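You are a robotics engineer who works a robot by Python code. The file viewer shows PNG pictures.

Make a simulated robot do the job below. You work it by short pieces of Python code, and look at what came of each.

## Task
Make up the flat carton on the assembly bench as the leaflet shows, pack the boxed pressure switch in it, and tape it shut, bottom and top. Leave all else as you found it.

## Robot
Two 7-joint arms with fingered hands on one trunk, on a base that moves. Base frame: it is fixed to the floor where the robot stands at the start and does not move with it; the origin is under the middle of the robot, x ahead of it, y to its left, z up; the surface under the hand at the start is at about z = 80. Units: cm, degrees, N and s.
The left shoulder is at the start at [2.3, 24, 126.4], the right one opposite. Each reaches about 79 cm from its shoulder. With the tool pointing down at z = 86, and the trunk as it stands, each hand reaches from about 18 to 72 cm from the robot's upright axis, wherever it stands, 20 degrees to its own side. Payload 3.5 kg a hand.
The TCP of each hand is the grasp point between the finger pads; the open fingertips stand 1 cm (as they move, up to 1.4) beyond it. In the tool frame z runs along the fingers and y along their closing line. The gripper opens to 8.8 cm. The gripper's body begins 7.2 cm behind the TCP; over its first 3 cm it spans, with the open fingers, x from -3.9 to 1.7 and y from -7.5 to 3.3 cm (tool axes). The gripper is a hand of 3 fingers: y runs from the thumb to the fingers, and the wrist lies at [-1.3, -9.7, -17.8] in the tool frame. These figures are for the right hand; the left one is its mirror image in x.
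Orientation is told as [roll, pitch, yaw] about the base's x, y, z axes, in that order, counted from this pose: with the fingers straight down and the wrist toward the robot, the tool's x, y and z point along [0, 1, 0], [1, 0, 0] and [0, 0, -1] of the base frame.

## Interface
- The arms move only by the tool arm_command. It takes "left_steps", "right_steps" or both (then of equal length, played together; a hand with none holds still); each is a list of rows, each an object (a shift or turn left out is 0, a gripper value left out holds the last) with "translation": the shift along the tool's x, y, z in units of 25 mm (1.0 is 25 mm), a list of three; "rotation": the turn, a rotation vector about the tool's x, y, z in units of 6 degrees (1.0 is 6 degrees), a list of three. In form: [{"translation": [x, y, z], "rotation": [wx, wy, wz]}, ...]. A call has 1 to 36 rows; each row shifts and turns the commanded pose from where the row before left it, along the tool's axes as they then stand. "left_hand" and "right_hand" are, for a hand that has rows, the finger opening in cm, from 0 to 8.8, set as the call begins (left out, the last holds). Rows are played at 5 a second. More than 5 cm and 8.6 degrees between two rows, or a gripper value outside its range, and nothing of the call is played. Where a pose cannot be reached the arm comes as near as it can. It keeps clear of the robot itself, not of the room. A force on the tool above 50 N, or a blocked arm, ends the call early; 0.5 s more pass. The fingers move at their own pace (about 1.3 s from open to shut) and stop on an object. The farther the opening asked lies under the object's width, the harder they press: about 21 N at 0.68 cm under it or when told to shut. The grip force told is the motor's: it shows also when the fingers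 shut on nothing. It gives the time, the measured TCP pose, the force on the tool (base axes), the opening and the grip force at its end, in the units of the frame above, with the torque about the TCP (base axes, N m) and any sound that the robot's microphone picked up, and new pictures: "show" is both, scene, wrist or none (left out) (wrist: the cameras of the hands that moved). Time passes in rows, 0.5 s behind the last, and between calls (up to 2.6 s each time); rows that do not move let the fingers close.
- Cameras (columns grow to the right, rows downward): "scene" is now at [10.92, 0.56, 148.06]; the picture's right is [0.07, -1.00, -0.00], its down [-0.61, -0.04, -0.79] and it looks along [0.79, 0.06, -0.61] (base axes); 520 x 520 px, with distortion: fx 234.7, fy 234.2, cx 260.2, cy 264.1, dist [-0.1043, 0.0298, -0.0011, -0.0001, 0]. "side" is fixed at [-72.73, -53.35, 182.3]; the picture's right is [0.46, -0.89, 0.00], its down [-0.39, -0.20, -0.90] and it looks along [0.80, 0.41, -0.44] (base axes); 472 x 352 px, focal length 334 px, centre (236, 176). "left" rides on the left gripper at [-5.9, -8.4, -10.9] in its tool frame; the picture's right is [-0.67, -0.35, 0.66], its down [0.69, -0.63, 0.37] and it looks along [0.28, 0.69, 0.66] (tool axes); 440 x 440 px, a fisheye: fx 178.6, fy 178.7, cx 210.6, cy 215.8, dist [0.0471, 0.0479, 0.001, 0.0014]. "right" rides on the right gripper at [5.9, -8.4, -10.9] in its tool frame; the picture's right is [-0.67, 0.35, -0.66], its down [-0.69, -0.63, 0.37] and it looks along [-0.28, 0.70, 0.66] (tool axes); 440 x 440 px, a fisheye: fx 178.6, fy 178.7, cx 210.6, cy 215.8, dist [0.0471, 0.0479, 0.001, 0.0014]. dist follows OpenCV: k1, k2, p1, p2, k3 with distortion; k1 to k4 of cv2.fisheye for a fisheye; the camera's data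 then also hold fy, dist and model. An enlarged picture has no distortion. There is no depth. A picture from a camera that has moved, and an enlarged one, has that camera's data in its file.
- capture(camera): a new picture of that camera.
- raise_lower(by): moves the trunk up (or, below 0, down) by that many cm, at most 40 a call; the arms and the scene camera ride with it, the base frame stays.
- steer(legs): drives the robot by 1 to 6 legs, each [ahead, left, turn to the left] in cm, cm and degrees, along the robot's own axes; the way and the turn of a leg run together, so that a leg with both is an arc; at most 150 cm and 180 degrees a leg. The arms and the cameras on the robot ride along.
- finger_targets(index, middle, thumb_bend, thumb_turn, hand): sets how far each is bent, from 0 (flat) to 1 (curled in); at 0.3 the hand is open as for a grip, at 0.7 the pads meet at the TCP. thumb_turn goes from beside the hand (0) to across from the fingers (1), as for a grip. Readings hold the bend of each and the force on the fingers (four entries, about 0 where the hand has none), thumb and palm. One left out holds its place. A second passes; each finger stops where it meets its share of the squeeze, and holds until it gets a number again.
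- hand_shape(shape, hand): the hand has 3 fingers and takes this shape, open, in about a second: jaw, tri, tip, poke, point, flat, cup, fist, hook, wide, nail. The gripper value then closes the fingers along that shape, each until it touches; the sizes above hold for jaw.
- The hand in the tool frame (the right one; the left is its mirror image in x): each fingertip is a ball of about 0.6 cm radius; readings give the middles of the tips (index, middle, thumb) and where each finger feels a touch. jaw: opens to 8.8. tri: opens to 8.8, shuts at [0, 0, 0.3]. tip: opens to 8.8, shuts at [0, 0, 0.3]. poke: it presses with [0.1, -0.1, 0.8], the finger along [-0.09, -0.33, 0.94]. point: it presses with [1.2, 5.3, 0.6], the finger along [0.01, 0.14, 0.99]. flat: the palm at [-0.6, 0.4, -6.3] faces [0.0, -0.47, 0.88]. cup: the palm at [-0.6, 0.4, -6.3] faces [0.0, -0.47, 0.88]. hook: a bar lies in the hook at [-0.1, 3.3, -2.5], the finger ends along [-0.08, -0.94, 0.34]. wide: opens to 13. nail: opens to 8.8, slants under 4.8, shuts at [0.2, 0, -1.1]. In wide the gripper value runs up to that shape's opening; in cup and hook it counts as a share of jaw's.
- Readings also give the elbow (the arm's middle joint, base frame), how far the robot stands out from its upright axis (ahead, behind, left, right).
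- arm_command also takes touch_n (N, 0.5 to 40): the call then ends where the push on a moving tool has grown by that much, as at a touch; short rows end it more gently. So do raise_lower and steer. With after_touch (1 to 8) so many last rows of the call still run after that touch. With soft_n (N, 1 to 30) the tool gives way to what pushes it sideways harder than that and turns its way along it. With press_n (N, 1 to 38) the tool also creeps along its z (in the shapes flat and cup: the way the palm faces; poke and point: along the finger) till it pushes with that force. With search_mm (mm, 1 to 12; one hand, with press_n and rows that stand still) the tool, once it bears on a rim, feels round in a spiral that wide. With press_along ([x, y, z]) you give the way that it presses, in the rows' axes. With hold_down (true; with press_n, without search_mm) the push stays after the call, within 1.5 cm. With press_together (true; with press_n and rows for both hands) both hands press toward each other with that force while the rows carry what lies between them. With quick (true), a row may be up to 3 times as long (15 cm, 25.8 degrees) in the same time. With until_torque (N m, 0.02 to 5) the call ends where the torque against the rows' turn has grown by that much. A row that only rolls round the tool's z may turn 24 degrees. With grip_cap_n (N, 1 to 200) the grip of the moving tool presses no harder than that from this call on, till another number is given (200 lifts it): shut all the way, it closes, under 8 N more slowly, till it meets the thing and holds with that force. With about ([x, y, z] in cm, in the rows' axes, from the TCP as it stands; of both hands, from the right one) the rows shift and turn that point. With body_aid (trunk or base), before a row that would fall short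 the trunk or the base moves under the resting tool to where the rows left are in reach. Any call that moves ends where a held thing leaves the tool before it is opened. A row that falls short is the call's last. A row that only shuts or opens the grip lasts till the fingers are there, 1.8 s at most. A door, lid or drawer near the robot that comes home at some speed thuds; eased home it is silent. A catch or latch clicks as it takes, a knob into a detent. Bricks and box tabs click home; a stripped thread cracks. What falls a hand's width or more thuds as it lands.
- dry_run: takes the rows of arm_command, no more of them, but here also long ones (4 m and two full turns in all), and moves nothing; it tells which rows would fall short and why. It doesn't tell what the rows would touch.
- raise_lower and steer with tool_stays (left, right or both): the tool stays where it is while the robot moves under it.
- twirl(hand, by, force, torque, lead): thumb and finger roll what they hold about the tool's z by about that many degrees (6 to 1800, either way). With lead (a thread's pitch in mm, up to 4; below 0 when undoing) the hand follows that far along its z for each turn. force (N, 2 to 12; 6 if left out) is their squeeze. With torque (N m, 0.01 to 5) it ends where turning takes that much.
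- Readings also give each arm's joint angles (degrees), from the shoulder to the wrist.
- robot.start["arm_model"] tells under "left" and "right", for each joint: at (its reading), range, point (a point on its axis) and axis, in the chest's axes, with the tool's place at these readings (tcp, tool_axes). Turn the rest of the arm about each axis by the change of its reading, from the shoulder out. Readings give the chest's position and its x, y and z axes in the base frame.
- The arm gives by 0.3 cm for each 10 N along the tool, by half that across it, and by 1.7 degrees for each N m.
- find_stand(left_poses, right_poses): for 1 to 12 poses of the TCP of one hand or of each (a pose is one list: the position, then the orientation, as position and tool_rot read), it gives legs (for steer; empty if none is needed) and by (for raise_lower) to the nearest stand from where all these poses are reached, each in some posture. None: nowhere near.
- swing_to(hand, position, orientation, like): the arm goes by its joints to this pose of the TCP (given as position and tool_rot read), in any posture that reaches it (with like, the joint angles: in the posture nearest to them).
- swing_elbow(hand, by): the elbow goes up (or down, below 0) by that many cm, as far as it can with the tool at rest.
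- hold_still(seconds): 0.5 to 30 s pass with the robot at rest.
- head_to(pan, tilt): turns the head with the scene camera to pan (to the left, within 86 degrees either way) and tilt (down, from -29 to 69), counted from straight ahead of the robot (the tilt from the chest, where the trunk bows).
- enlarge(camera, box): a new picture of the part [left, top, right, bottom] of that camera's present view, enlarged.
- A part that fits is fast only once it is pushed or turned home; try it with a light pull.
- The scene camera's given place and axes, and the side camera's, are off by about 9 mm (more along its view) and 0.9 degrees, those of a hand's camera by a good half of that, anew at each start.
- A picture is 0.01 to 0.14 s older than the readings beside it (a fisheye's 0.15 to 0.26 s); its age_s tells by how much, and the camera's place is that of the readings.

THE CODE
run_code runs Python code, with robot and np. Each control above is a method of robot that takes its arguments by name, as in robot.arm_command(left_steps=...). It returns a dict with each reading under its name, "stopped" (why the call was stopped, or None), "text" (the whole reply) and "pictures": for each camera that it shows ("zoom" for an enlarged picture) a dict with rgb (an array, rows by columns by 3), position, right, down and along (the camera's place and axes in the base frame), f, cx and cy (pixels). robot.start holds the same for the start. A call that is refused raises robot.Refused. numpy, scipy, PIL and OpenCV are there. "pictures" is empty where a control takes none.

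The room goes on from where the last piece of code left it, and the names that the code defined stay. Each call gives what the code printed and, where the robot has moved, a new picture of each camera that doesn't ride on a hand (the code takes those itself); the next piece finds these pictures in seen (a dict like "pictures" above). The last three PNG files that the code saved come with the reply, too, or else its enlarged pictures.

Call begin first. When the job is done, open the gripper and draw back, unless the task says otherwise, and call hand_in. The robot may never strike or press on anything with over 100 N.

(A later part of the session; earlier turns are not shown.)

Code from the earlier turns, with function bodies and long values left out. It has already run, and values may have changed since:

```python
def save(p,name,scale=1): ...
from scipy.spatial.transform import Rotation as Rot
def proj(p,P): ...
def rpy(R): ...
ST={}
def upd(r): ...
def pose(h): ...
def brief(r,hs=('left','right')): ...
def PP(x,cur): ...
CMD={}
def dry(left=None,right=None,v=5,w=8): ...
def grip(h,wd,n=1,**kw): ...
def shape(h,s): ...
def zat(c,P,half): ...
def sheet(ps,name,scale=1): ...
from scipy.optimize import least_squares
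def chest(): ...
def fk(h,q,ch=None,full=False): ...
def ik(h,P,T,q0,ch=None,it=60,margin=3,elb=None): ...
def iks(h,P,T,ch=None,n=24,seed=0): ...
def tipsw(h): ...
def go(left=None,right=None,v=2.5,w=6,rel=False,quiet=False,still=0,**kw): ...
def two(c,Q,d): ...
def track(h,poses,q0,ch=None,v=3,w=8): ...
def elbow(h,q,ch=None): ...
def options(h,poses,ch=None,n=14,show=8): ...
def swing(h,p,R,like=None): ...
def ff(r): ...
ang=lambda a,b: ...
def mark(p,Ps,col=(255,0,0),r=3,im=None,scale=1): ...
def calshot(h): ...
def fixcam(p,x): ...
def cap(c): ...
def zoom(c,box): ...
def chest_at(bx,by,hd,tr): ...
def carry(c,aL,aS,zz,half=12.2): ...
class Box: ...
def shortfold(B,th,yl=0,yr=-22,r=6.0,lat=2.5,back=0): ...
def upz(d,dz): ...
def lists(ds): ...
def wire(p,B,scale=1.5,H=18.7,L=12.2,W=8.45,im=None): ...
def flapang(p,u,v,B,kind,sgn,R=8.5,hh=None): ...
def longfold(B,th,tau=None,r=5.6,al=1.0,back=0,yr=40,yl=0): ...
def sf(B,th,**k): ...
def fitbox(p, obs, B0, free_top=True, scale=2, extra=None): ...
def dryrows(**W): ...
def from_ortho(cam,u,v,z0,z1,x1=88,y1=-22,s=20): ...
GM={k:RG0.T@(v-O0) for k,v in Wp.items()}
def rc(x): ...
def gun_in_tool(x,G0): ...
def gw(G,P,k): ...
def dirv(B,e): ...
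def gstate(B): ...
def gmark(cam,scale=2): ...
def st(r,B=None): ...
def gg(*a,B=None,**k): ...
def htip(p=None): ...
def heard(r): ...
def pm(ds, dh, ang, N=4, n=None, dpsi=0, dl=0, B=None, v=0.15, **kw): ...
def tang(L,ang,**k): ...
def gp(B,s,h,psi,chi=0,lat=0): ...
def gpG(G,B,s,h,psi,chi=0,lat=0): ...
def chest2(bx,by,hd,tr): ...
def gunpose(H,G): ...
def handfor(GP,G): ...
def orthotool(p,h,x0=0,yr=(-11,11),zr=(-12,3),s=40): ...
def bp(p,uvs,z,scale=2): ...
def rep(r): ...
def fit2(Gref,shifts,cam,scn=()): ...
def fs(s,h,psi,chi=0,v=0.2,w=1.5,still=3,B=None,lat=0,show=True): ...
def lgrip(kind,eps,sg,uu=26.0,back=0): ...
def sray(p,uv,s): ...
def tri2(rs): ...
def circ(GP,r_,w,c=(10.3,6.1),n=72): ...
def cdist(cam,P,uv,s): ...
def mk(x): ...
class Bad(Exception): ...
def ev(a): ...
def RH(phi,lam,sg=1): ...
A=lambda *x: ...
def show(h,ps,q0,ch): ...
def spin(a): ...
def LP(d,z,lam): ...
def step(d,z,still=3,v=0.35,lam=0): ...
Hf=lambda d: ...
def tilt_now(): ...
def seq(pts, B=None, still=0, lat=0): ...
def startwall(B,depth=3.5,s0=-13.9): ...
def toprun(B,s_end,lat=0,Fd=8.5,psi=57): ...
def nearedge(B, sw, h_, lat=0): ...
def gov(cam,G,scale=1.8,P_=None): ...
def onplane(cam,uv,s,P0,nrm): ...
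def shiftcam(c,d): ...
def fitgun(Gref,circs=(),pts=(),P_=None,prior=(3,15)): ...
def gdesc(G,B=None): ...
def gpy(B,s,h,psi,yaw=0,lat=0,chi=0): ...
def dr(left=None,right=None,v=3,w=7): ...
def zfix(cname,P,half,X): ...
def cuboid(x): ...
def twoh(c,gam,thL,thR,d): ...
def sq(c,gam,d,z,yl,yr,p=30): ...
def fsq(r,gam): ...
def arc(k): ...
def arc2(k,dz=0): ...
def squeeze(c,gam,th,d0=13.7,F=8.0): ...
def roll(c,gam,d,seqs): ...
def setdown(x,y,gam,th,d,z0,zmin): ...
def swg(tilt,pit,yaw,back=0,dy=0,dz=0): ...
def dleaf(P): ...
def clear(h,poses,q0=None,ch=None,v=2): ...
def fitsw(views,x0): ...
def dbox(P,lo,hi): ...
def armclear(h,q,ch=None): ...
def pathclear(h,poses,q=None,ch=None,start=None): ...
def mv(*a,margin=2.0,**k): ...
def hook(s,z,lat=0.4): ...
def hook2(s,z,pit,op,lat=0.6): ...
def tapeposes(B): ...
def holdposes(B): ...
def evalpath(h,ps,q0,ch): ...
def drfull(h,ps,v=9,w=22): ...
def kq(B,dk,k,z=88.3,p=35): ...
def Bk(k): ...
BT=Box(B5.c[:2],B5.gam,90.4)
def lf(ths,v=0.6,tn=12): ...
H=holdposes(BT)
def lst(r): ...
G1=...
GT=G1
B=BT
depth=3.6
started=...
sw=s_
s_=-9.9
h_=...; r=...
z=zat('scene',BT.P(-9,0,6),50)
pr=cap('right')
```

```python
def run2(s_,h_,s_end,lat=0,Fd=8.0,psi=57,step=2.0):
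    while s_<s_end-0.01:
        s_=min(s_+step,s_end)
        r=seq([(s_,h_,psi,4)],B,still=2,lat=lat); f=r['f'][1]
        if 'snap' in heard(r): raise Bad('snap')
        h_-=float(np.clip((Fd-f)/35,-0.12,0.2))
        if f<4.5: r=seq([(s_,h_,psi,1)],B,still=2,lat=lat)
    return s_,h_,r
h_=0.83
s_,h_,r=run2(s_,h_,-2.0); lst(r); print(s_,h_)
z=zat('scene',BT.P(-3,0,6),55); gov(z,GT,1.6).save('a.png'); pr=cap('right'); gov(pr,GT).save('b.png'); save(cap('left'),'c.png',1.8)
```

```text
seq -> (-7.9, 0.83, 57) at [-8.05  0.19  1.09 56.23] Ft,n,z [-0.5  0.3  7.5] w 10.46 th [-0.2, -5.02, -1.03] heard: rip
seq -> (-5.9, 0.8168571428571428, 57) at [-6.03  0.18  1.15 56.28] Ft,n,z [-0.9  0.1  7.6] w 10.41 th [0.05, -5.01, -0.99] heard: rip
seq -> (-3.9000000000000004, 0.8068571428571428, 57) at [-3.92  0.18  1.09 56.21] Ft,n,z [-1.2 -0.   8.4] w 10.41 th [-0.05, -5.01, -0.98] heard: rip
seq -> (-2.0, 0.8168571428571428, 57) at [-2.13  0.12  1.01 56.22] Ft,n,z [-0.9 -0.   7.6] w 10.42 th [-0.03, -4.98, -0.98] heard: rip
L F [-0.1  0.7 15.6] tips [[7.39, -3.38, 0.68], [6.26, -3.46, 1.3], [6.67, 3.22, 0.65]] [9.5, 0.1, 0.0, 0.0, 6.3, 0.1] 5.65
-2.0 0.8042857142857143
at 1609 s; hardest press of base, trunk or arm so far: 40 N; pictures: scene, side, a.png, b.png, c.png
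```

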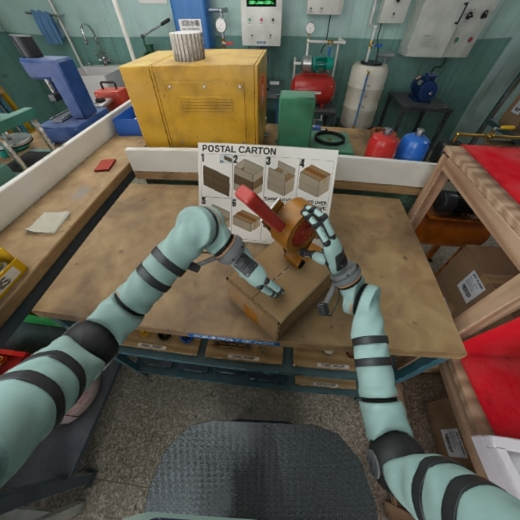

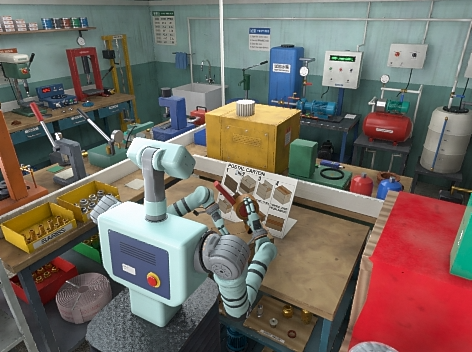

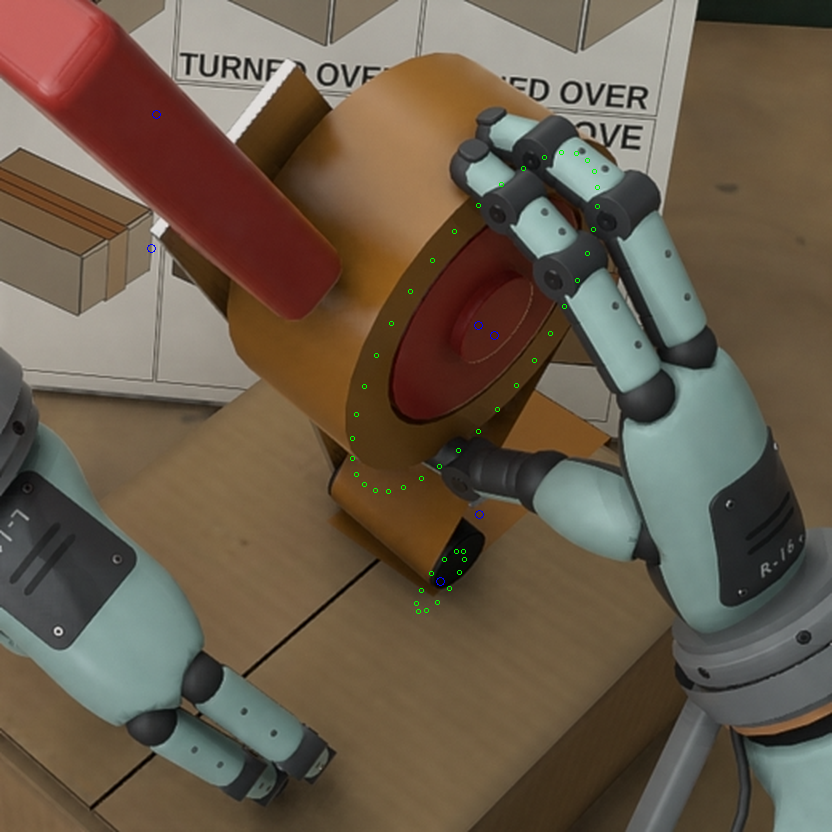

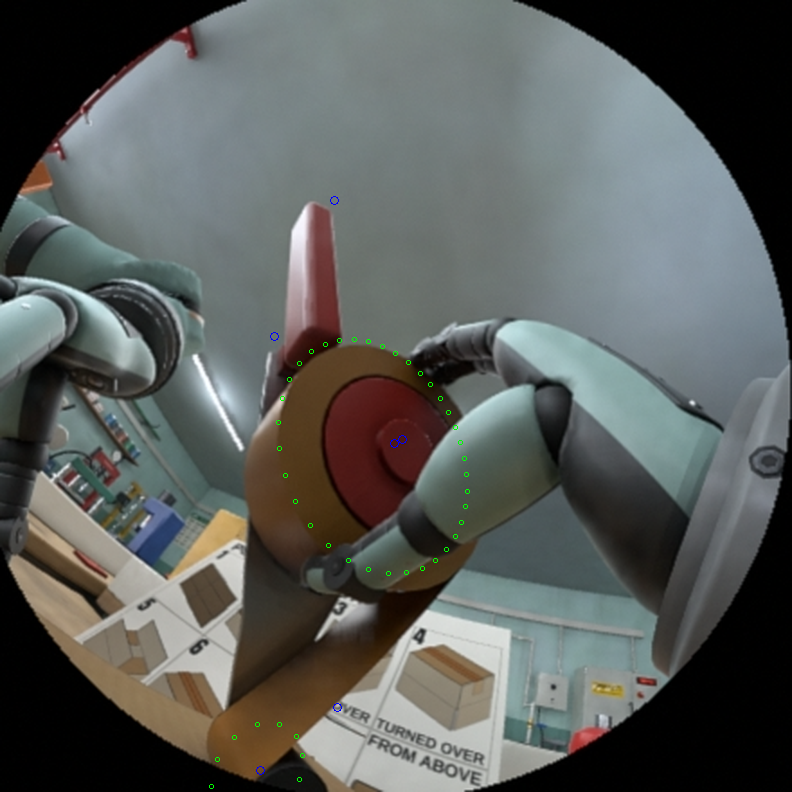

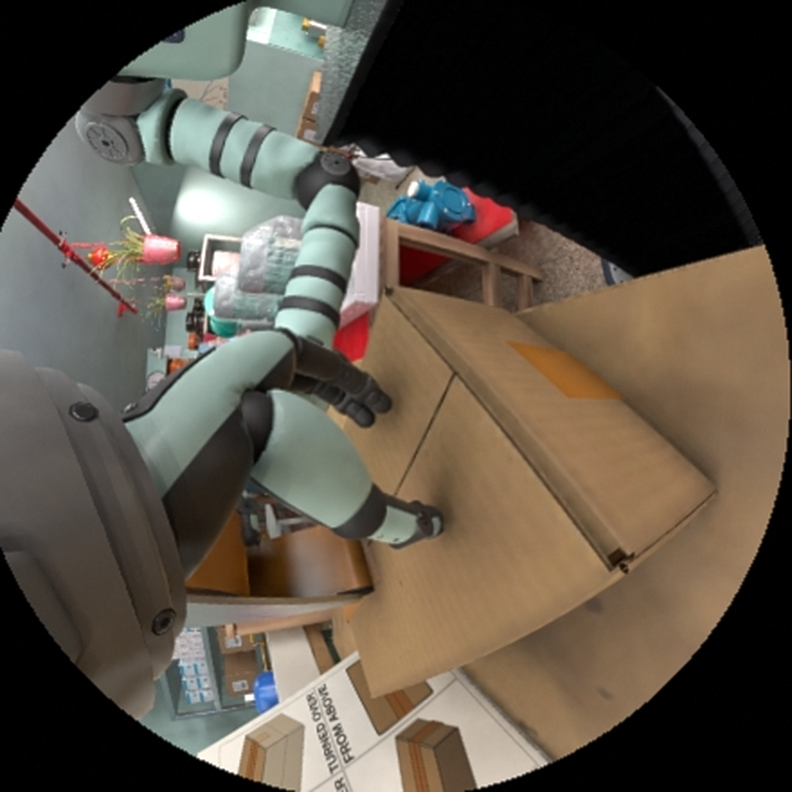

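```python
s_,h_,r=run2(s_,h_,0.5,step=2.5); lst(r)
for Hh in (pose('left'),H[1]):
    print('wrist',np.round(B.loc(Hh[0]+Hh[1]@[1.3,-9.7,-17.8]),1),'cam',np.round(B.loc(Hh[0]+Hh[1]@[-5.9,-8.4,-10.9]),1),'palm',np.round(B.loc(Hh[0]+Hh[1]@[0,-2,-8]),1),'knuckle',np.round(B.loc(Hh[0]+Hh[1]@[0,3,-7]),1))
P_=pose('right'); print({k:np.round(B.loc(gw(GT,P_,k)),1).tolist() for k in GM})
z=zat('scene',BT.P(2,0,6),60); gov(z,GT,1.6).save('a.png')
```

```text
seq -> (0.5, 0.8042857142857143, 57) at [ 0.32  0.12  1.14 56.13] Ft,n,z [-0.7  0.2  9.4] w 10.43 th [-0.28, -5.1, -1.09] heard: rip
L F [-0.3  1.5 15.8] tips [[7.39, -3.38, 0.68], [6.26, -3.46, 1.3], [6.67, 3.22, 0.65]] [9.4, 0.0, 0.0, 0.1, 6.3, 0.0] 5.65
wrist [14.2 10.5 16.8] cam [17.4  8.9  7.4] palm [10.9  2.4  7.9] knuckle [10.5 -2.7  7.2]
wrist [12.1 18.8 14.2] cam [15.7 11.7  8.1] palm [6.7 9.8 7.3] knuckle [3.6 5.9 7.9]
{'roller': [0.3, -2.5, 1.1], 'hub': [1.0, -2.4, 13.2], 'btip': [-1.2, -2.6, 3.4], 'plate': [8.6, 2.8, 17.5], 'hend': [13.4, -2.1, 26.8], 'knob': [1.0, -3.0, 13.2]}
at 1611 s; hardest press of base, trunk or arm so far: 40 N; pictures: scene, side, a.png
```

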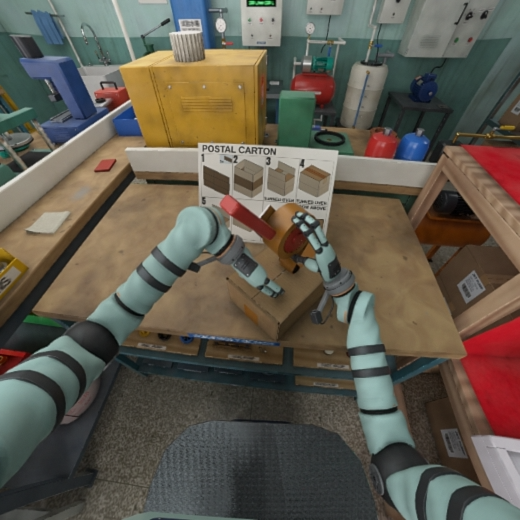

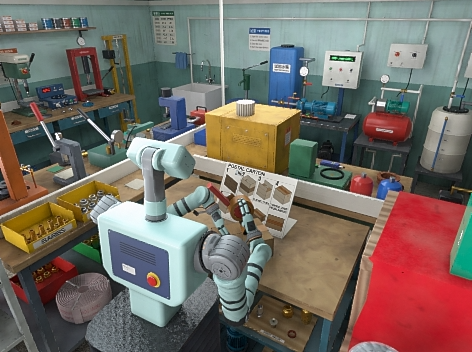

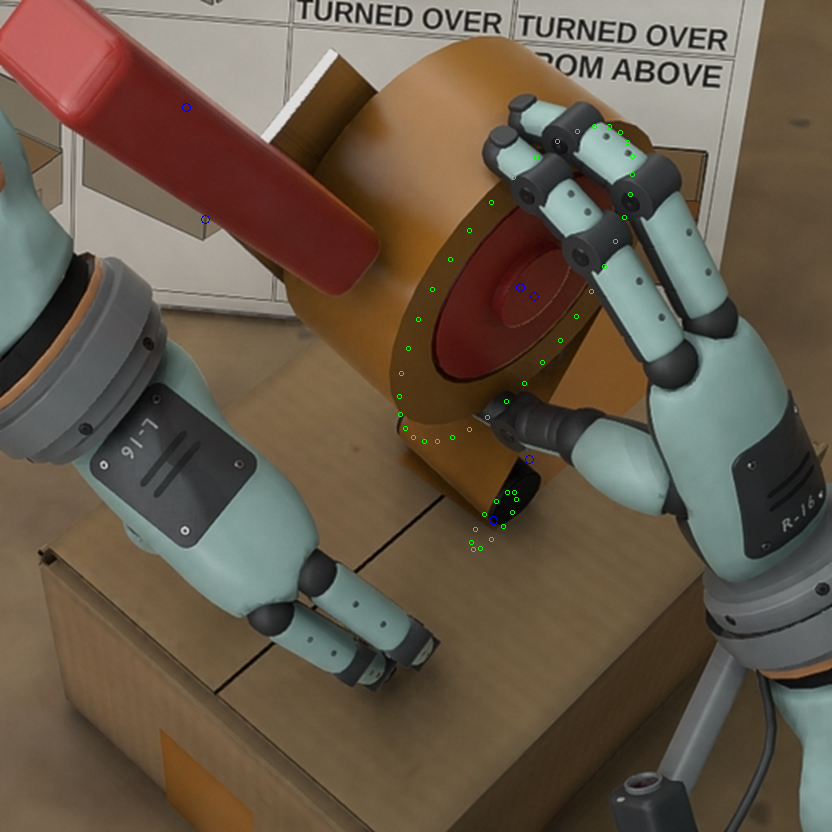

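```python
L=pose('left')
r=mv(left=(B.P(7.3,0,2.6),H[0][1]),v=0.6,still=1)
r=mv(left=[(B.P(7.5,4,3),H[0][1]),(B.P(7.5,7.2,3),H[0][1])],left_hand=0,v=1.0,still=2)
r=mv(left=(B.P(4.5,7.0,2.5),H[1][1]),v=1.0,w=5,still=1); lst(r); st(r)
for h_l in (1.3,0.9,0.6,0.4,0.25,0.1):
    r=mv(left=(B.P(4.5,6.7,h_l),H[1][1]),v=0.5,still=3,rel=True)
    if lst(r)>11: break
st(r)
z=zat('scene',BT.P(2,0,6),60); gov(z,GT,1.6).save('a.png'); save(cap('left'),'c.png',1.8)
```

```text
STOPPED: stopped in row 4 (left hand): the held thing left the tool; the commanded pose is now the measured one
L [34.79  7.87 92.07] [  27.9   -2.3 -133.4] F [ 0.  -0.4  0.8] M [ 0.   -0.02  0.  ] w 6.09 g 0.0 elb [16. 38. 98.]
  > right_touch: [[0.33, 5.37, -0.68], [-1.05, 5.41, 0.06], [0.24, -5.11, -0.99]]
Traceback (most recent call last):
  File "code315", line 2, in <module>
    r=mv(left=(B.P(7.3,0,2.6),H[0][1]),v=0.6,still=1)
  File "code252", line 28, in mv
    return _mv0(*a,**k)
  File "code154", line 10, in mv
    if r['bad'] and not ('touch_n' in k and 'as was asked' in (r['stopped'] or '')): raise Bad(r['stopped'] or 'short')
                                                                                     ^^^^^^^^^^^^^^^^^^^^^^^^^^^^^^^^^^
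Bad: stopped in row 4 (left hand): the held thing left the tool; the commanded pose is now the measured one
at 1612 s; hardest press of base, trunk or arm so far: 40 N; pictures: scene, side
```

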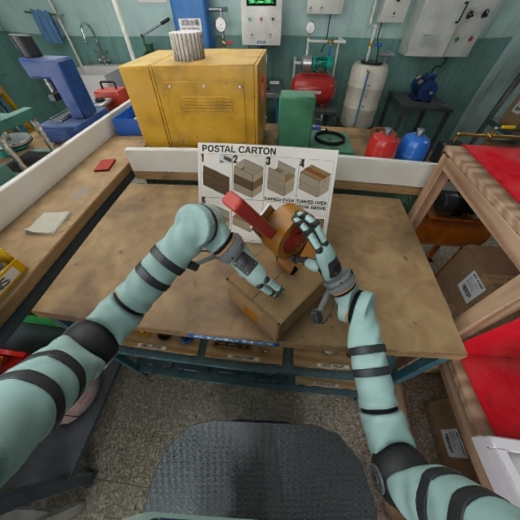

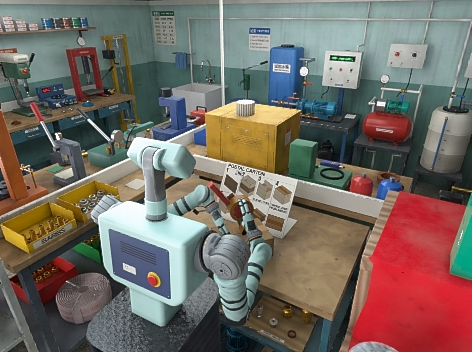

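```python
CMD.clear()
r=mv(left=(B.P(7.3,0,2.8),H[0][1]),v=0.6,still=1); st(r)
r=mv(left=[(B.P(7.5,4,3),H[0][1]),(B.P(7.5,7.2,3),H[0][1])],left_hand=0,v=1.0,still=2)
r=mv(left=(B.P(4.5,7.0,2.5),H[1][1]),v=1.0,w=5,still=1); lst(r); st(r)
for h_l in (1.3,0.9,0.6,0.4,0.25,0.1):
    r=mv(left=(B.P(4.5,6.7,h_l),H[1][1]),v=0.5,still=3,rel=True)
    if lst(r)>11: break
st(r)
z=zat('scene',BT.P(2,0,6),60); gov(z,GT,1.6).save('a.png'); save(cap('left'),'c.png',1.8)
```

```text
gun [ 0.34  0.19  1.17 55.91] F t,n,z [ 0.64 -0.05  6.7 ] M [ 0.07 -0.04  0.  ] L [ 0.14  0.15 -0.2 ] touch [[0.38, 5.32, -0.73], [-0.94, 5.25, -0.02], [0.0, -5.13, -0.97]] elb [ -0. -15.  89.]
L F [0.6 0.5 0.1] tips [[5.09, 6.65, 2.09], [3.82, 7.09, 2.13], [4.37, 6.97, 2.37]] [0.0, 0.0, 0.0, 0.1, 0.1, 0.1] 0.0
gun [ 0.14  0.24  1.24 55.59] F t,n,z [-0.7  -0.17  7.1 ] M [ 0.03 -0.26  0.  ] L [0.62 0.52 0.1 ] touch [[0.33, 5.24, -0.56], [-0.87, 5.31, -0.01], [-0.04, -5.14, -0.94]] elb [ -0. -15.  89.]
L F [ 0.2 -0.1 -0.4] tips [[5.18, 6.48, 0.94], [3.9, 6.92, 0.98], [4.46, 6.79, 1.22]] [0.0, 0.0, 0.1, 0.0, 0.0, 0.0] 0.0
L F [-0.3 -0.2  5. ] tips [[5.0, 6.33, 0.71], [3.72, 6.77, 0.75], [4.28, 6.64, 0.99]] [0.0, 0.1, 0.1, 0.0, 0.0, 0.0] 0.0
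L F [-0.5 -0.3  9.8] tips [[5.04, 6.42, 0.69], [3.85, 6.98, 0.68], [4.32, 6.73, 0.97]] [0.1, 0.0, 0.0, 0.0, 0.0, 0.0] 0.0
L F [-0.4  0.1 13.5] tips [[5.03, 6.4, 0.65], [3.84, 6.95, 0.64], [4.38, 6.53, 0.94]] [0.0, 0.0, 0.0, 0.1, 0.0, 0.0] 0.0
gun [ 0.29  0.15  1.13 55.73] F t,n,z [-0.95  0.88  6.4 ] M [ 0.04 -0.13  0.02] L [-0.41 -0.3  13.2 ] touch [[0.42, 5.23, -0.69], [-0.87, 5.29, -0.03], [-0.14, -5.05, -1.01]] elb [ -0. -15.  89.]
at 1623 s; hardest press of base, trunk or arm so far: 40 N; pictures: scene, side, a.png, c.png
```

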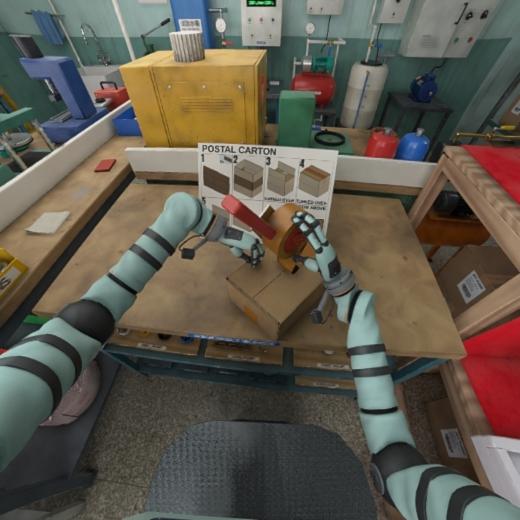

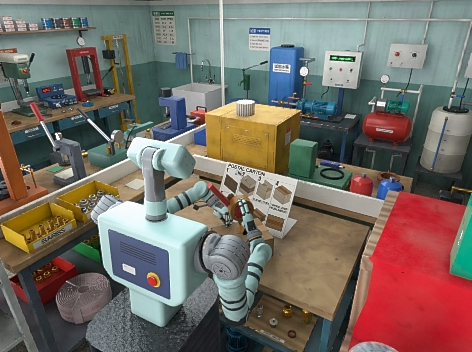

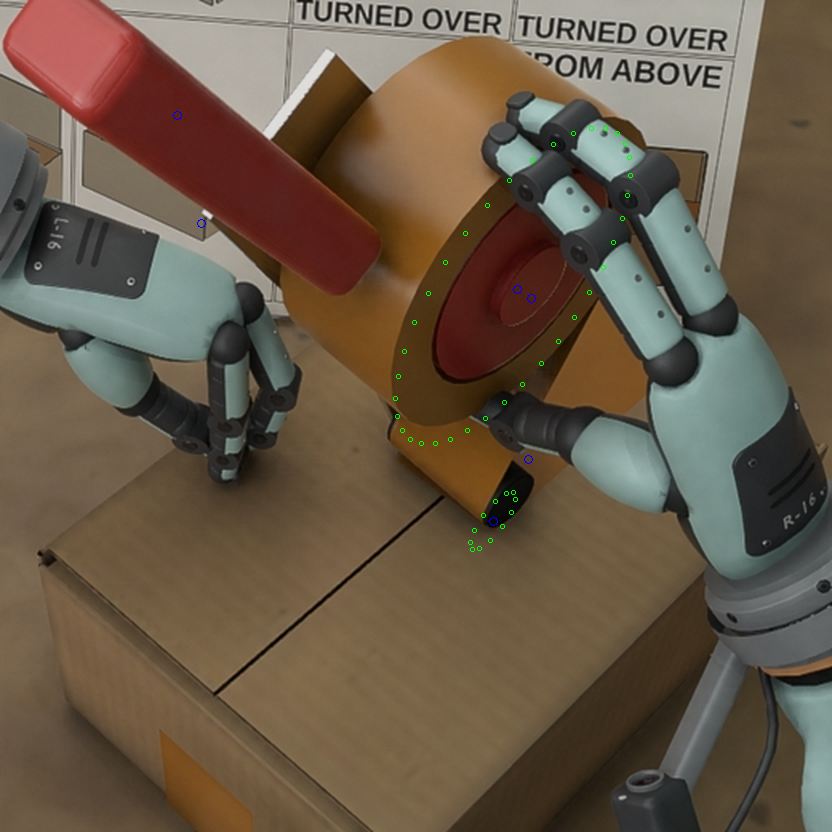

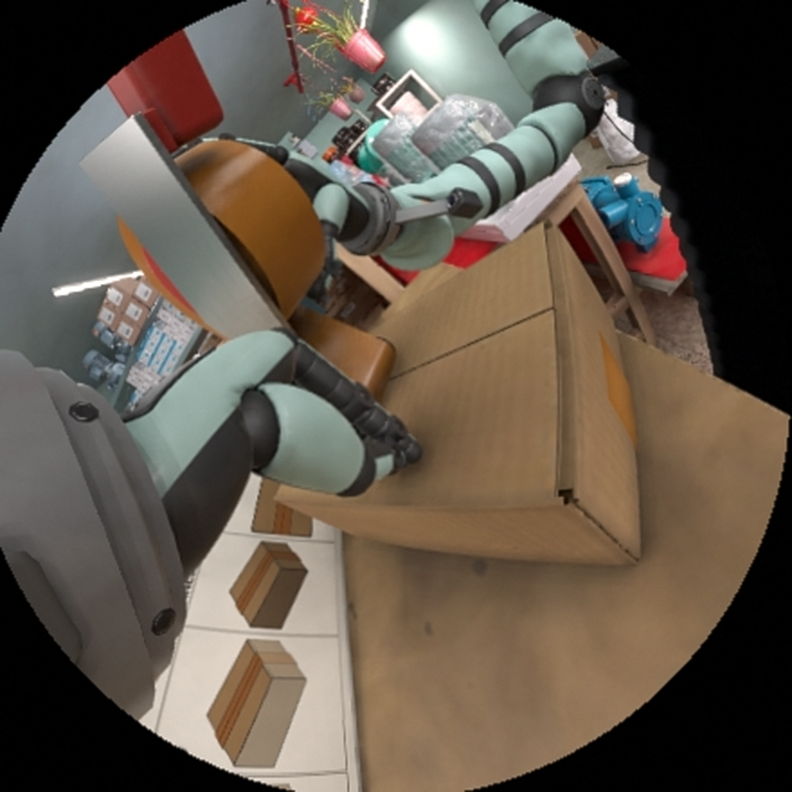

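```python
CMD.pop('right',None)
g=gstate(B); s_=0.5; h_=0.9
r=seq([(s_,h_,56.5,2)],B,still=2,lat=-0.1)
while s_<8.4:
    s_+=1.6
    r=seq([(s_,h_,57,3)],B,still=2,lat=-0.15); f=r['f'][1]
    F=np.array(r['right_mean force']); 
    if 'snap' in heard(r) or abs(F@B.n)>2.5 or r['f'][0]<-3: print('halt'); break
    h_-=float(np.clip((8-f)/35,-0.12,0.2))
lst(r); print(s_,h_)
z=zat('scene',BT.P(7,0,6),60); gov(z,GT,1.6).save('a.png'); pl=cap('left'); gov(pl,GT).save('c.png')
```

```text
seq -> (0.5, 0.9, 56.5) at [ 0.47  0.01  1.24 56.22] Ft,n,z [-0.3  0.6  8.9] w 10.32 th [-0.08, -5.08, -1.08] 
seq -> (2.1, 0.9, 57) at [ 2.11 -0.15  1.1  56.83] Ft,n,z [-0.7 -0.1  8.9] w 10.33 th [-0.14, -5.16, -1.03] heard: rip
seq -> (3.7, 0.926, 57) at [ 3.58 -0.09  1.17 56.73] Ft,n,z [-0.7 -0.1  8.4] w 10.33 th [-0.03, -5.08, -0.94] heard: rip
seq -> (5.300000000000001, 0.936, 57) at [ 5.29 -0.3   1.18 56.86] Ft,n,z [-0.4 -0.5  7.9] w 10.31 th [-0.1, -5.08, -0.9] 
seq -> (6.9, 0.934, 57) at [ 6.91 -0.01  1.16 56.81] Ft,n,z [-0.7  0.4  7.6] w 10.32 th [-0.08, -5.1, -1.02] heard: rip
seq -> (8.5, 0.9237142857142857, 57) at [ 8.33 -0.18  1.13 56.73] Ft,n,z [-1.2 -0.2  9.6] w 10.41 th [-0.08, -5.1, -1.01] heard: rip
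L F [-0.5  0.5 12.6] tips [[5.02, 6.39, 0.65], [3.84, 6.95, 0.64], [4.37, 6.52, 0.94]] [0.1, 0.0, 0.1, 0.1, 0.1, 0.1] 0.0
8.5 0.9691428571428571
at 1629 s; hardest press of base, trunk or arm so far: 40 N; pictures: scene, side, a.png, c.png
```

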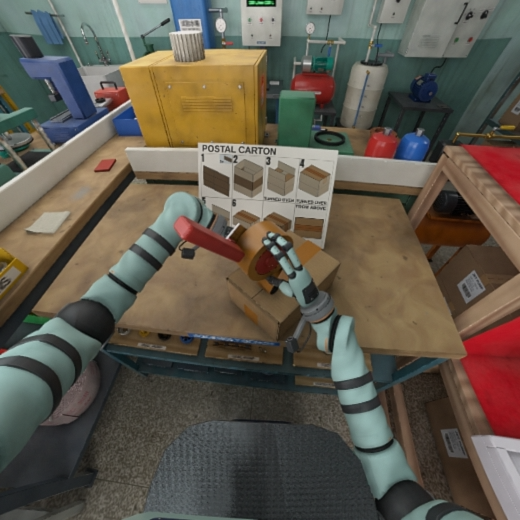

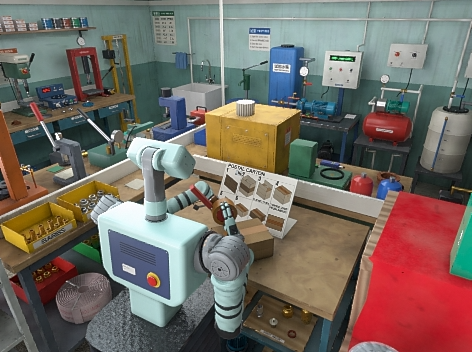

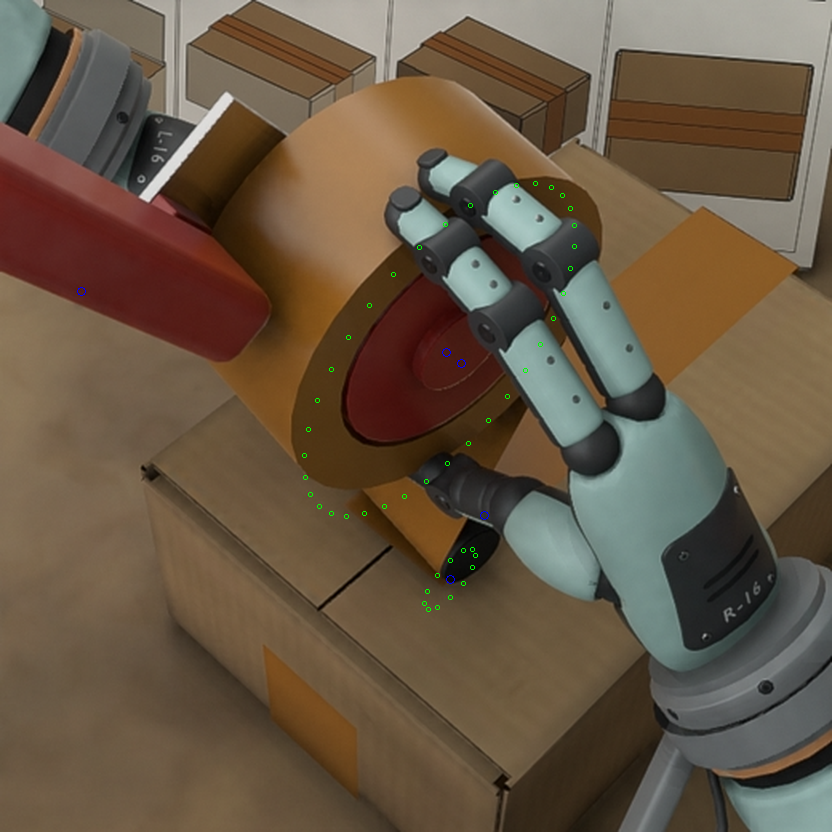

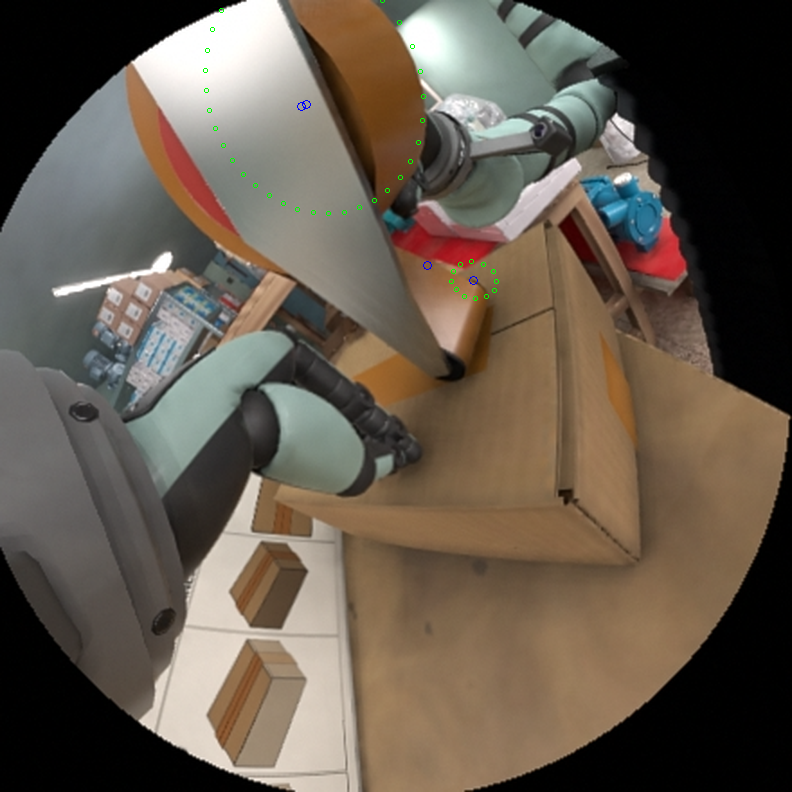

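```python
pls=shiftcam(pl,-0.5*B.t-0.2*B.n)
wire(pls,B,1.8,H=10.4,L=12.1,W=8.55).save('b.png')
rim=np.array([(292,440),(301,380),(333,315),(378,258),(318,485),(385,478),(603,228),(560,179),(585,290)])
G2=fitgun(GT,circs=[(z,rim,1.6,3)],pts=[(z,'roller',np.array([470,552]),1.6,2),(pls,np.array([0,0,2.75]),np.array([449,364]),1.8,3),(pls,'plate',np.array([283,-25]),1.8,300)],prior=(1,8))
gdesc(GT); gdesc(G2); gov(z,G2,1.6).save('a.png')
```

```text
dx [-1.39  0.07  0.02 -6.37 -4.65 -2.81] res [ 0.2  0.1  0.2  0.7  1.5  1.2  2.2  0.7  0.2 -0.5  2.3 -4.3  0.4 -0.5 -0.7]
roller [ 8.33 -0.18  1.13] ends [ 8.32 -2.83  1.13] [8.34 2.47 1.13] psi 56.7 w(t,n,z) [ 0.  1. -0.] roll in tool [-0.2  -0.06  1.36] w in tool [-0.04 -0.03  1.  ]
roller [ 6.94 -0.09  1.25] ends [ 7.29 -2.72  1.26] [6.58 2.53 1.24] psi 54.2 w(t,n,z) [-0.13  0.99 -0.  ] roll in tool [-1.03 -0.02  1.6 ] w in tool [-0.18 -0.04  0.98]
at 1629 s; hardest press of base, trunk or arm so far: 40 N; pictures: b.png, a.png
```

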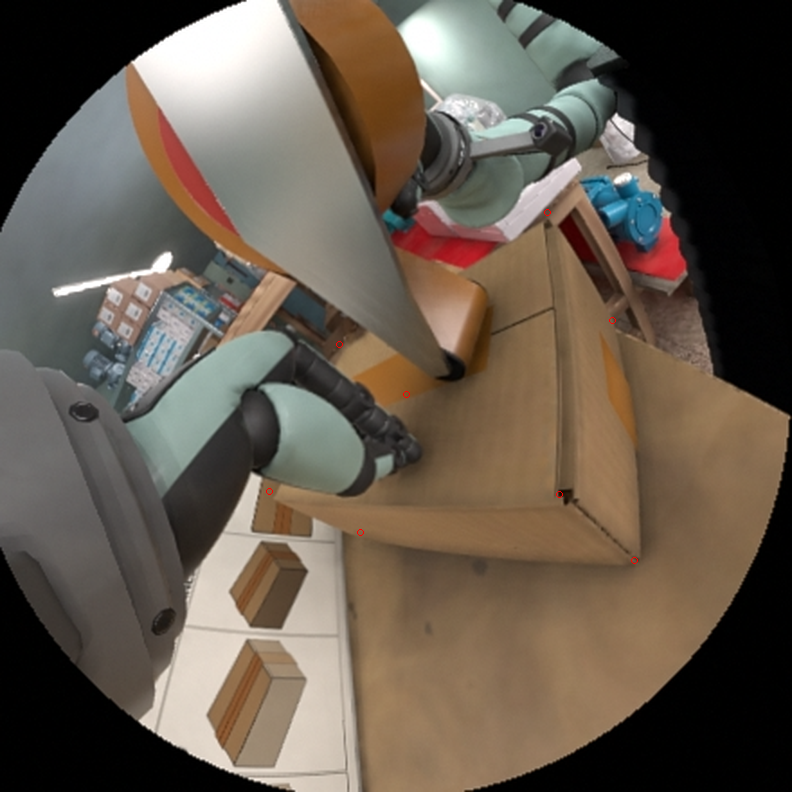

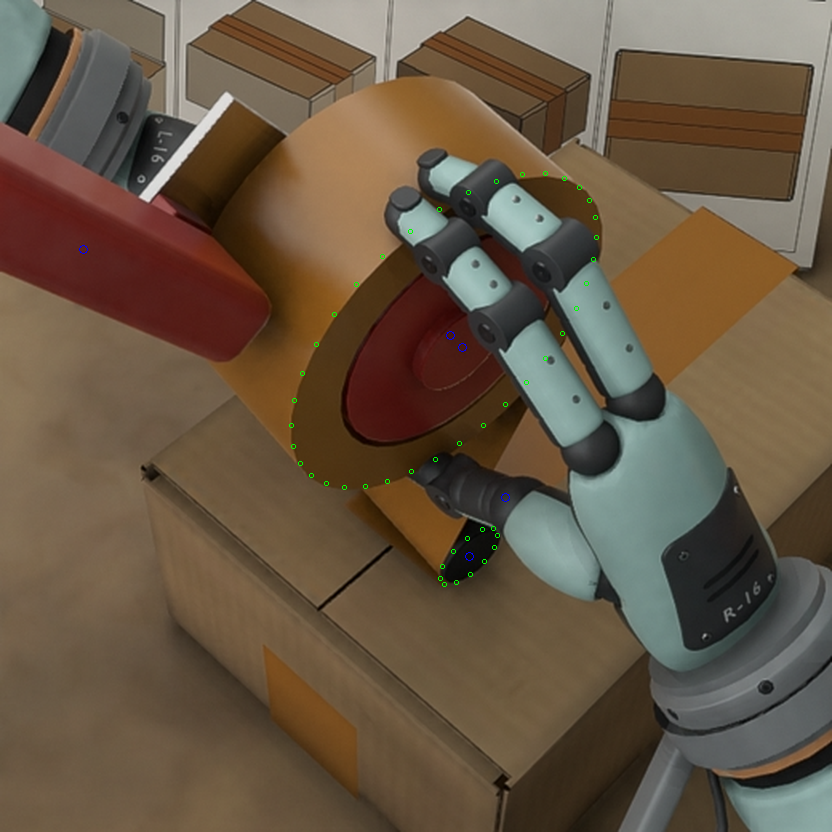

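```python
def camfit(cam,obs,s=1.8,pri=(0.7,1.5)):
    def mk(x):
        q=dict(cam); Rr=Rot.from_rotvec(np.radians(x[3:])).as_matrix(); q['position']=np.array(cam['position'])+x[:3]
        for k in('right','down','along'): q[k]=Rr@np.array(cam[k])
        return q
    f=lambda x: np.r_[(((proj(mk(x),np.array([o[0] for o in obs]))+.5)*s-.5)-np.array([o[1] for o in obs])).ravel()/2,x[:3]/pri[0],x[3:]/pri[1]]
    s_=least_squares(f,np.zeros(6)); print('cam',np.round(s_.x,2),'res',np.round(s_.fun[:-6]*2)); return mk(s_.x)
obsL=[(B.P(12.0,8.5,-0.1),(567,496)),(B.P(12.0,-8.6,-0.1),(548,224)),(B.P(12.1,8.55,-10.45),(640,562)),(B.P(11.7,0,0),(552,309)),(B.P(-11.9,8.5,0),(277,492))]
plc=camfit(pl,obsL)
LC={k:plc[k] for k in('position','right','down','along')}
def capL():
    p=cap('left'); p.update(LC); return p
G2=fitgun(G1,circs=[(z,rim,1.6,3)],pts=[(z,'roller',np.array([470,552]),1.6,2),(plc,np.array([0,0,2.75]),np.array([449,364]),1.8,3)],prior=(1,8)); gdesc(G2)
for psi in (33,20,10,0,-10):
    for yaw in (0,-8):
        P_=[gpy(B,12.5,1.5,55,0),gpy(B,14.5,0.5,psi,yaw),gpy(B,13.2,-1,psi,yaw),gpy(B,13.2,-5,psi,yaw)]
        b,q=pathclear('right',P_); print(psi,yaw,drfull('right',P_)[1][:150],b[:2],np.round(q),'hend',np.round(gw(GT,P_[-1],'hend')))
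```

```text
cam [ 0.41 -0.28  0.49 -0.54  0.02 -0.68] res [-2. -1.  2. -2. -2. -1.  2. -0. -0.  4.]
dx [-1.31  0.39 -0.04 -6.68 -4.31 -3.22] res [ 0.3  0.3  0.3  0.9  1.1  1.2  1.6  1.1  0.1 -0.3  1.5 -2.7  0.4]
roller [ 7.03 -0.17  1.57] ends [ 7.39 -2.8   1.56] [6.67 2.45 1.58] psi 53.7 w(t,n,z) [-0.14  0.99  0.01] roll in tool [-0.85  0.3   1.45] w in tool [-0.18 -0.03  0.98]
33 0 every row is in reach (np.float64(3.7), 'bench') [  -2.   -3.  -24.  100.  141.  -61. -129.] hend [ 13.  26. 104.]
33 -8 every row is in reach (np.float64(4.7), 'bench') [  -6.   -9.  -24.  101.  137.  -57. -136.] hend [ 15.  28. 104.]
20 0 every row is in reach (np.float64(4.0), 'bench') [  -1.   -1.  -26.  100.  135.  -62. -135.] hend [10. 28. 98.]
20 -8 every row is in reach (4.7, 'bench') [  -6.   -6.  -27.  101.  130.  -57. -141.] hend [12. 31. 98.]
10 0 every row is in reach (3.4, 'bench') [  -1.    0.  -28.  100.  129.  -63. -139.] hend [ 9. 29. 94.]
10 -8 every row is in reach (3.9, 'bench') [  -5.   -4.  -29.  101.  124.  -56. -146.] hend [11. 32. 94.]
0 0 every row is in reach (2.6, 'bench') [  -1.    1.  -30.  101.  123.  -63. -144.] hend [ 8. 30. 89.]
0 -8 every row is in reach (3.1, 'bench') [  -4.   -3.  -31.  101.  117.  -55. -149.] hend [11. 33. 89.]
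-10 0 every row is in reach (1.8, 'bench') [  -0.    2.  -31.  101.  117.  -63. -148.] hend [ 8. 30. 84.]
-10 -8 every row is in reach (2.4, 'bench') [  -3.   -1.  -33.  101.  110.  -54. -153.] hend [10. 33. 84.]
at 1629 s; hardest press of base, trunk or arm so far: 40 N; pictures: scene, side
```

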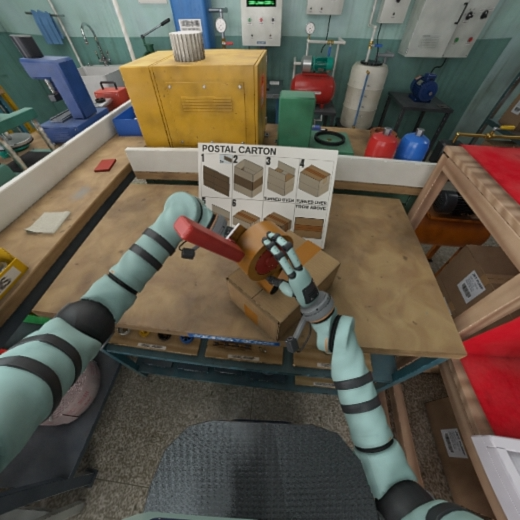

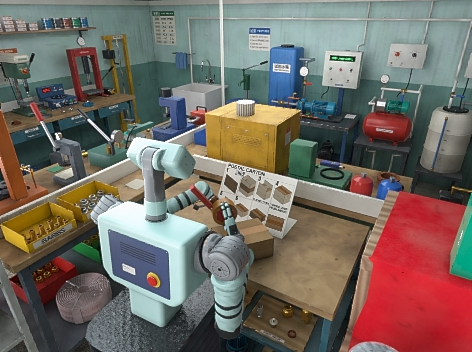

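```python
def segd(P,a,b):
    t=np.clip((P-a)@(b-a)/((b-a)@(b-a)),0,1); return np.linalg.norm(a+t*(b-a)-P),t
def leftclear(Hp,G):
    q=ST['left_joint angles']; p,R,pts,_=fk('left',q,chest(),True); el=np.array(ST['left_elbow']); wr=p+R@[1.3,-9.7,-17.8]; sh=pts[1]; cm=p+R@[-5.9,-8.4,-10.9]
    best=(99,'')
    for uu in (16,20,24,28.5):
        P=gw(G,Hp,[uu,3.4,0])
        d,t=segd(P,el,wr); best=min(best,(round(d-2.5-(7-2*t),1),'fore'))
        d,t=segd(P,sh,el); best=min(best,(round(d-2.5-7,1),'upper'))
        best=min(best,(round(np.linalg.norm(P-cm)-5,1),'cam'))
    for k in ([18.2,2.2,3.1],[18.2,7,3.1],[10.3,11.4,2.5],[14,10,2.5]):
        best=min(best,(round(np.linalg.norm(gw(G,Hp,k)-cm)-2.5,1),'cam-plate'))
    return best
print(ST['left_elbow'])
for s1,h1,psi in[(12.5,1.5,55),(14,1,45),(14.5,0.5,33),(14.5,0.5,20),(14.5,0.5,10),(13.3,-5,10),(13.3,-5,20),(13.3,-5,33),(13.3,-5,50)]:
    Hp=gpy(B,s1,h1,psi,0); Hq=gpy(B,s1,h1,psi,-8)
    print((s1,h1,psi),leftclear(Hp,G1),leftclear(Hp,G2),leftclear(Hq,G2),'rcam',np.round(B.loc(Hp[0]+Hp[1]@[5.9,-8.4,-10.9]),1),'wr',np.round(Hp[0]+Hp[1]@[-1.3,-9.7,-17.8],1))
```

```text
[18.09, 38.21, 101.28]
(12.5, 1.5, 55) (np.float64(8.5), 'fore') (np.float64(7.9), 'fore') (np.float64(6.9), 'fore') rcam [ 18.4 -12.2   4.3] wr [19.1 -3.4 93.7]
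(14, 1, 45) (np.float64(5.1), 'upper') (np.float64(4.7), 'upper') (np.float64(4.4), 'fore') rcam [ 20.3 -12.2   2.8] wr [17.8 -2.1 93.5]
(14.5, 0.5, 33) (np.float64(-0.7), 'upper') (np.float64(-1.3), 'upper') (np.float64(-1.6), 'upper') rcam [ 21.1 -12.2   0.9] wr [17.1 -1.5 93.2]
(14.5, 0.5, 20) (np.float64(-2.9), 'upper') (np.float64(-4.0), 'upper') (np.float64(-6.0), 'upper') rcam [ 21.  -12.2  -0.6] wr [16.7 -1.1 93.3]
(14.5, 0.5, 10) (np.float64(-0.7), 'upper') (np.float64(-1.7), 'upper') (np.float64(-4.2), 'upper') rcam [ 20.7 -12.2  -1.7] wr [16.4 -0.8 93.3]
(13.3, -5, 10) (np.float64(3.5), 'upper') (np.float64(2.4), 'upper') (np.float64(0.0), 'fore') rcam [ 19.5 -12.2  -7.2] wr [17.3 -1.6 87.8]
(13.3, -5, 20) (np.float64(0.6), 'upper') (np.float64(-0.5), 'upper') (np.float64(-2.9), 'upper') rcam [ 19.8 -12.2  -6.1] wr [17.6 -1.9 87.8]
(13.3, -5, 33) (np.float64(0.4), 'upper') (np.float64(-0.6), 'upper') (np.float64(-1.9), 'upper') rcam [ 19.9 -12.2  -4.6] wr [18.  -2.3 87.7]
(13.3, -5, 50) (np.float64(6.1), 'fore') (np.float64(4.7), 'fore') (np.float64(3.0), 'fore') rcam [ 19.4 -12.2  -2.7] wr [18.4 -2.7 87.3]
at 1629 s; hardest press of base, trunk or arm so far: 40 N; pictures: none, as the robot has not moved
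```

```python
r=mv(left=(B.P(4.5,6.7,1.6),H[1][1]),v=0.5,still=1); lst(r)
r=upd(robot.swing_elbow(hand='left',by=17)); CMD.pop('left',None); brief(r); print(np.round(r['left_joint angles']))
for s1,h1,psi in[(12.5,1.5,55),(14,1,45),(14.5,0.5,33),(14.5,0.5,20),(14.5,0.5,10),(13.3,-5,10),(13.3,-5,20),(13.3,-5,33),(13.3,-5,50)]:
    Hp=gpy(B,s1,h1,psi,0); Hq=gpy(B,s1,h1,psi,-8)
    print((s1,h1,psi),leftclear(Hp,G1),leftclear(Hp,G2),leftclear(Hq,G2))
```

```text
L F [ 0.   0.6 -0.4] tips [[4.92, 6.45, 0.72], [3.73, 6.92, 0.76], [4.29, 6.63, 1.03]] [0.0, 0.0, 0.1, 0.1, 0.0, 0.0] 0.0
L [41.07 10.96 91.35] [ -0.2 -18.1 -94.7] F [-0.7 -0.2  1.1] M [-0.01  0.03 -0.02] w 0.0 g 21.0 elb [ 23.  43. 115.]
R [ 32.22   8.05 103.58] [-133.1  -87.3 -176.9] F [ 0.6 -0.9  4.4] M [-0.24 -0.21  0.01] w 10.42 g 20.8 elb [ -5. -15.  88.]
  > right_touch: [[0.34, 5.45, -0.72], [-0.89, 5.37, -0.1], [0.03, -5.02, -0.82]]
[ 78.  44. -85.  73. 161. -53. -69.]
(12.5, 1.5, 55) (np.float64(9.4), 'cam') (np.float64(8.7), 'cam') (np.float64(7.2), 'fore')
(14, 1, 45) (np.float64(5.4), 'upper') (np.float64(4.7), 'upper') (np.float64(4.0), 'upper')
(14.5, 0.5, 33) (np.float64(3.4), 'upper') (np.float64(2.9), 'upper') (np.float64(1.9), 'upper')
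(14.5, 0.5, 20) (np.float64(5.6), 'upper') (np.float64(5.4), 'upper') (np.float64(4.4), 'upper')
(14.5, 0.5, 10) (np.float64(9.4), 'upper') (np.float64(9.2), 'upper') (np.float64(8.4), 'upper')
(13.3, -5, 10) (np.float64(8.3), 'cam-plate') (np.float64(8.6), 'cam-plate') (np.float64(7.5), 'cam-plate')
(13.3, -5, 20) (np.float64(7.3), 'cam-plate') (np.float64(7.9), 'cam-plate') (np.float64(7.1), 'cam-plate')
(13.3, -5, 33) (np.float64(7.1), 'cam-plate') (np.float64(7.5), 'upper') (np.float64(6.6), 'upper')
(13.3, -5, 50) (np.float64(7.7), 'cam-plate') (np.float64(6.8), 'cam') (np.float64(5.6), 'fore')
at 1632 s; hardest press of base, trunk or arm so far: 40 N; pictures: scene, side
```

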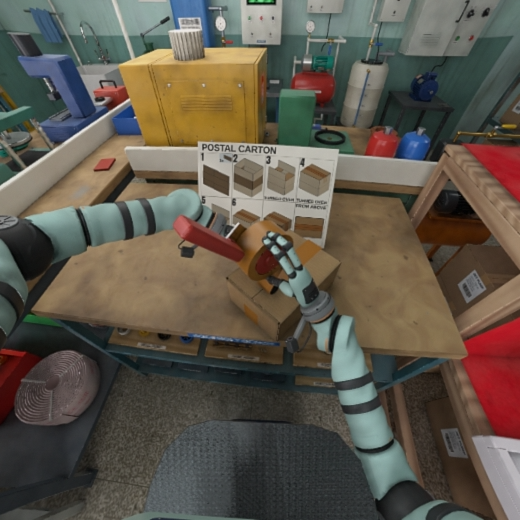

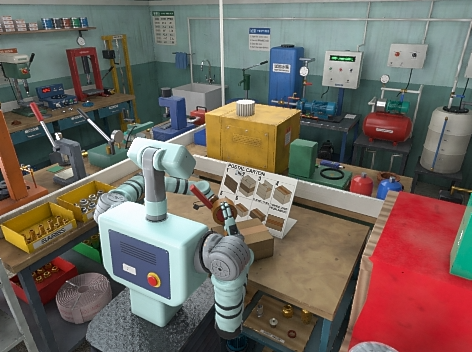

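```python
for h_l in (0.8,0.55,0.4,0.25,0.1):
    r=mv(left=(B.P(4.5,6.7,h_l),H[1][1]),v=0.5,still=3,rel=True)
    if lst(r)>12: break
print(r['left_elbow']); st(r)
s_=8.5; h_=0.95
for s_ in (10.0,11.3,12.3):
    r=seq([(s_,h_,57,3)],B,still=2,lat=-0.15); f=r['f'][1]
    if 'snap' in heard(r) or r['f'][0]<-3: print('halt'); break
    h_-=float(np.clip((7.5-f)/35,-0.12,0.15))
z=zat('scene',BT.P(11,0,5),60); gov(z,G2,1.6).save('a.png'); pl=cap('left'); save(pl,'c.png',1.8)
```

```text
L F [-0.7  0.   2.7] tips [[4.95, 6.48, 0.71], [3.76, 6.96, 0.75], [4.31, 6.66, 1.02]] [0.1, 0.0, 0.1, 0.0, 0.0, 0.0] 0.0
L F [-1.8 -0.9  7.6] tips [[4.94, 6.46, 0.68], [3.75, 6.94, 0.72], [4.3, 6.64, 0.99]] [0.0, 0.1, 0.1, 0.0, 0.0, 0.0] 0.0
L F [-0.9 -0.7  9. ] tips [[4.97, 6.43, 0.6], [3.78, 6.91, 0.65], [4.34, 6.61, 0.91]] [0.1, 0.0, 0.0, 0.0, 0.0, 0.1] 0.0
L F [-1.5 -1.3 13.6] tips [[4.98, 6.44, 0.57], [3.73, 7.04, 0.64], [4.34, 6.62, 0.89]] [0.1, 0.0, 0.0, 0.1, 0.2, 0.1] 0.0
[21.99, 43.2, 113.3]
gun [ 8.46 -0.15  1.16 56.8 ] F t,n,z [-0.56 -0.16 10.  ] M [ 0.1  -0.23  0.07] L [-0.92 -1.73 13.3 ] touch [[0.39, 5.39, -0.53], [-0.87, 5.42, -0.04], [-0.09, -5.12, -1.04]] elb [ -5. -15.  88.]
seq -> (10.0, 0.95, 57) at [10.14 -0.19  1.04 56.84] Ft,n,z [-0.5  0.2  8.4] w 10.38 th [-0.09, -5.06, -1.0] heard: rip
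seq -> (11.3, 0.9748571428571429, 57) at [11.15 -0.11  1.13 56.72] Ft,n,z [-0.9  0.1  7.9] w 10.38 th [-0.17, -5.03, -1.08] 
seq -> (12.3, 0.9851428571428571, 57) at [12.17 -0.11  1.18 56.79] Ft,n,z [-0.4  0.5  6.2] w 10.37 th [-0.07, -5.14, -1.06] heard: rip
at 1639 s; hardest press of base, trunk or arm so far: 40 N; pictures: scene, side, a.png, c.png
```

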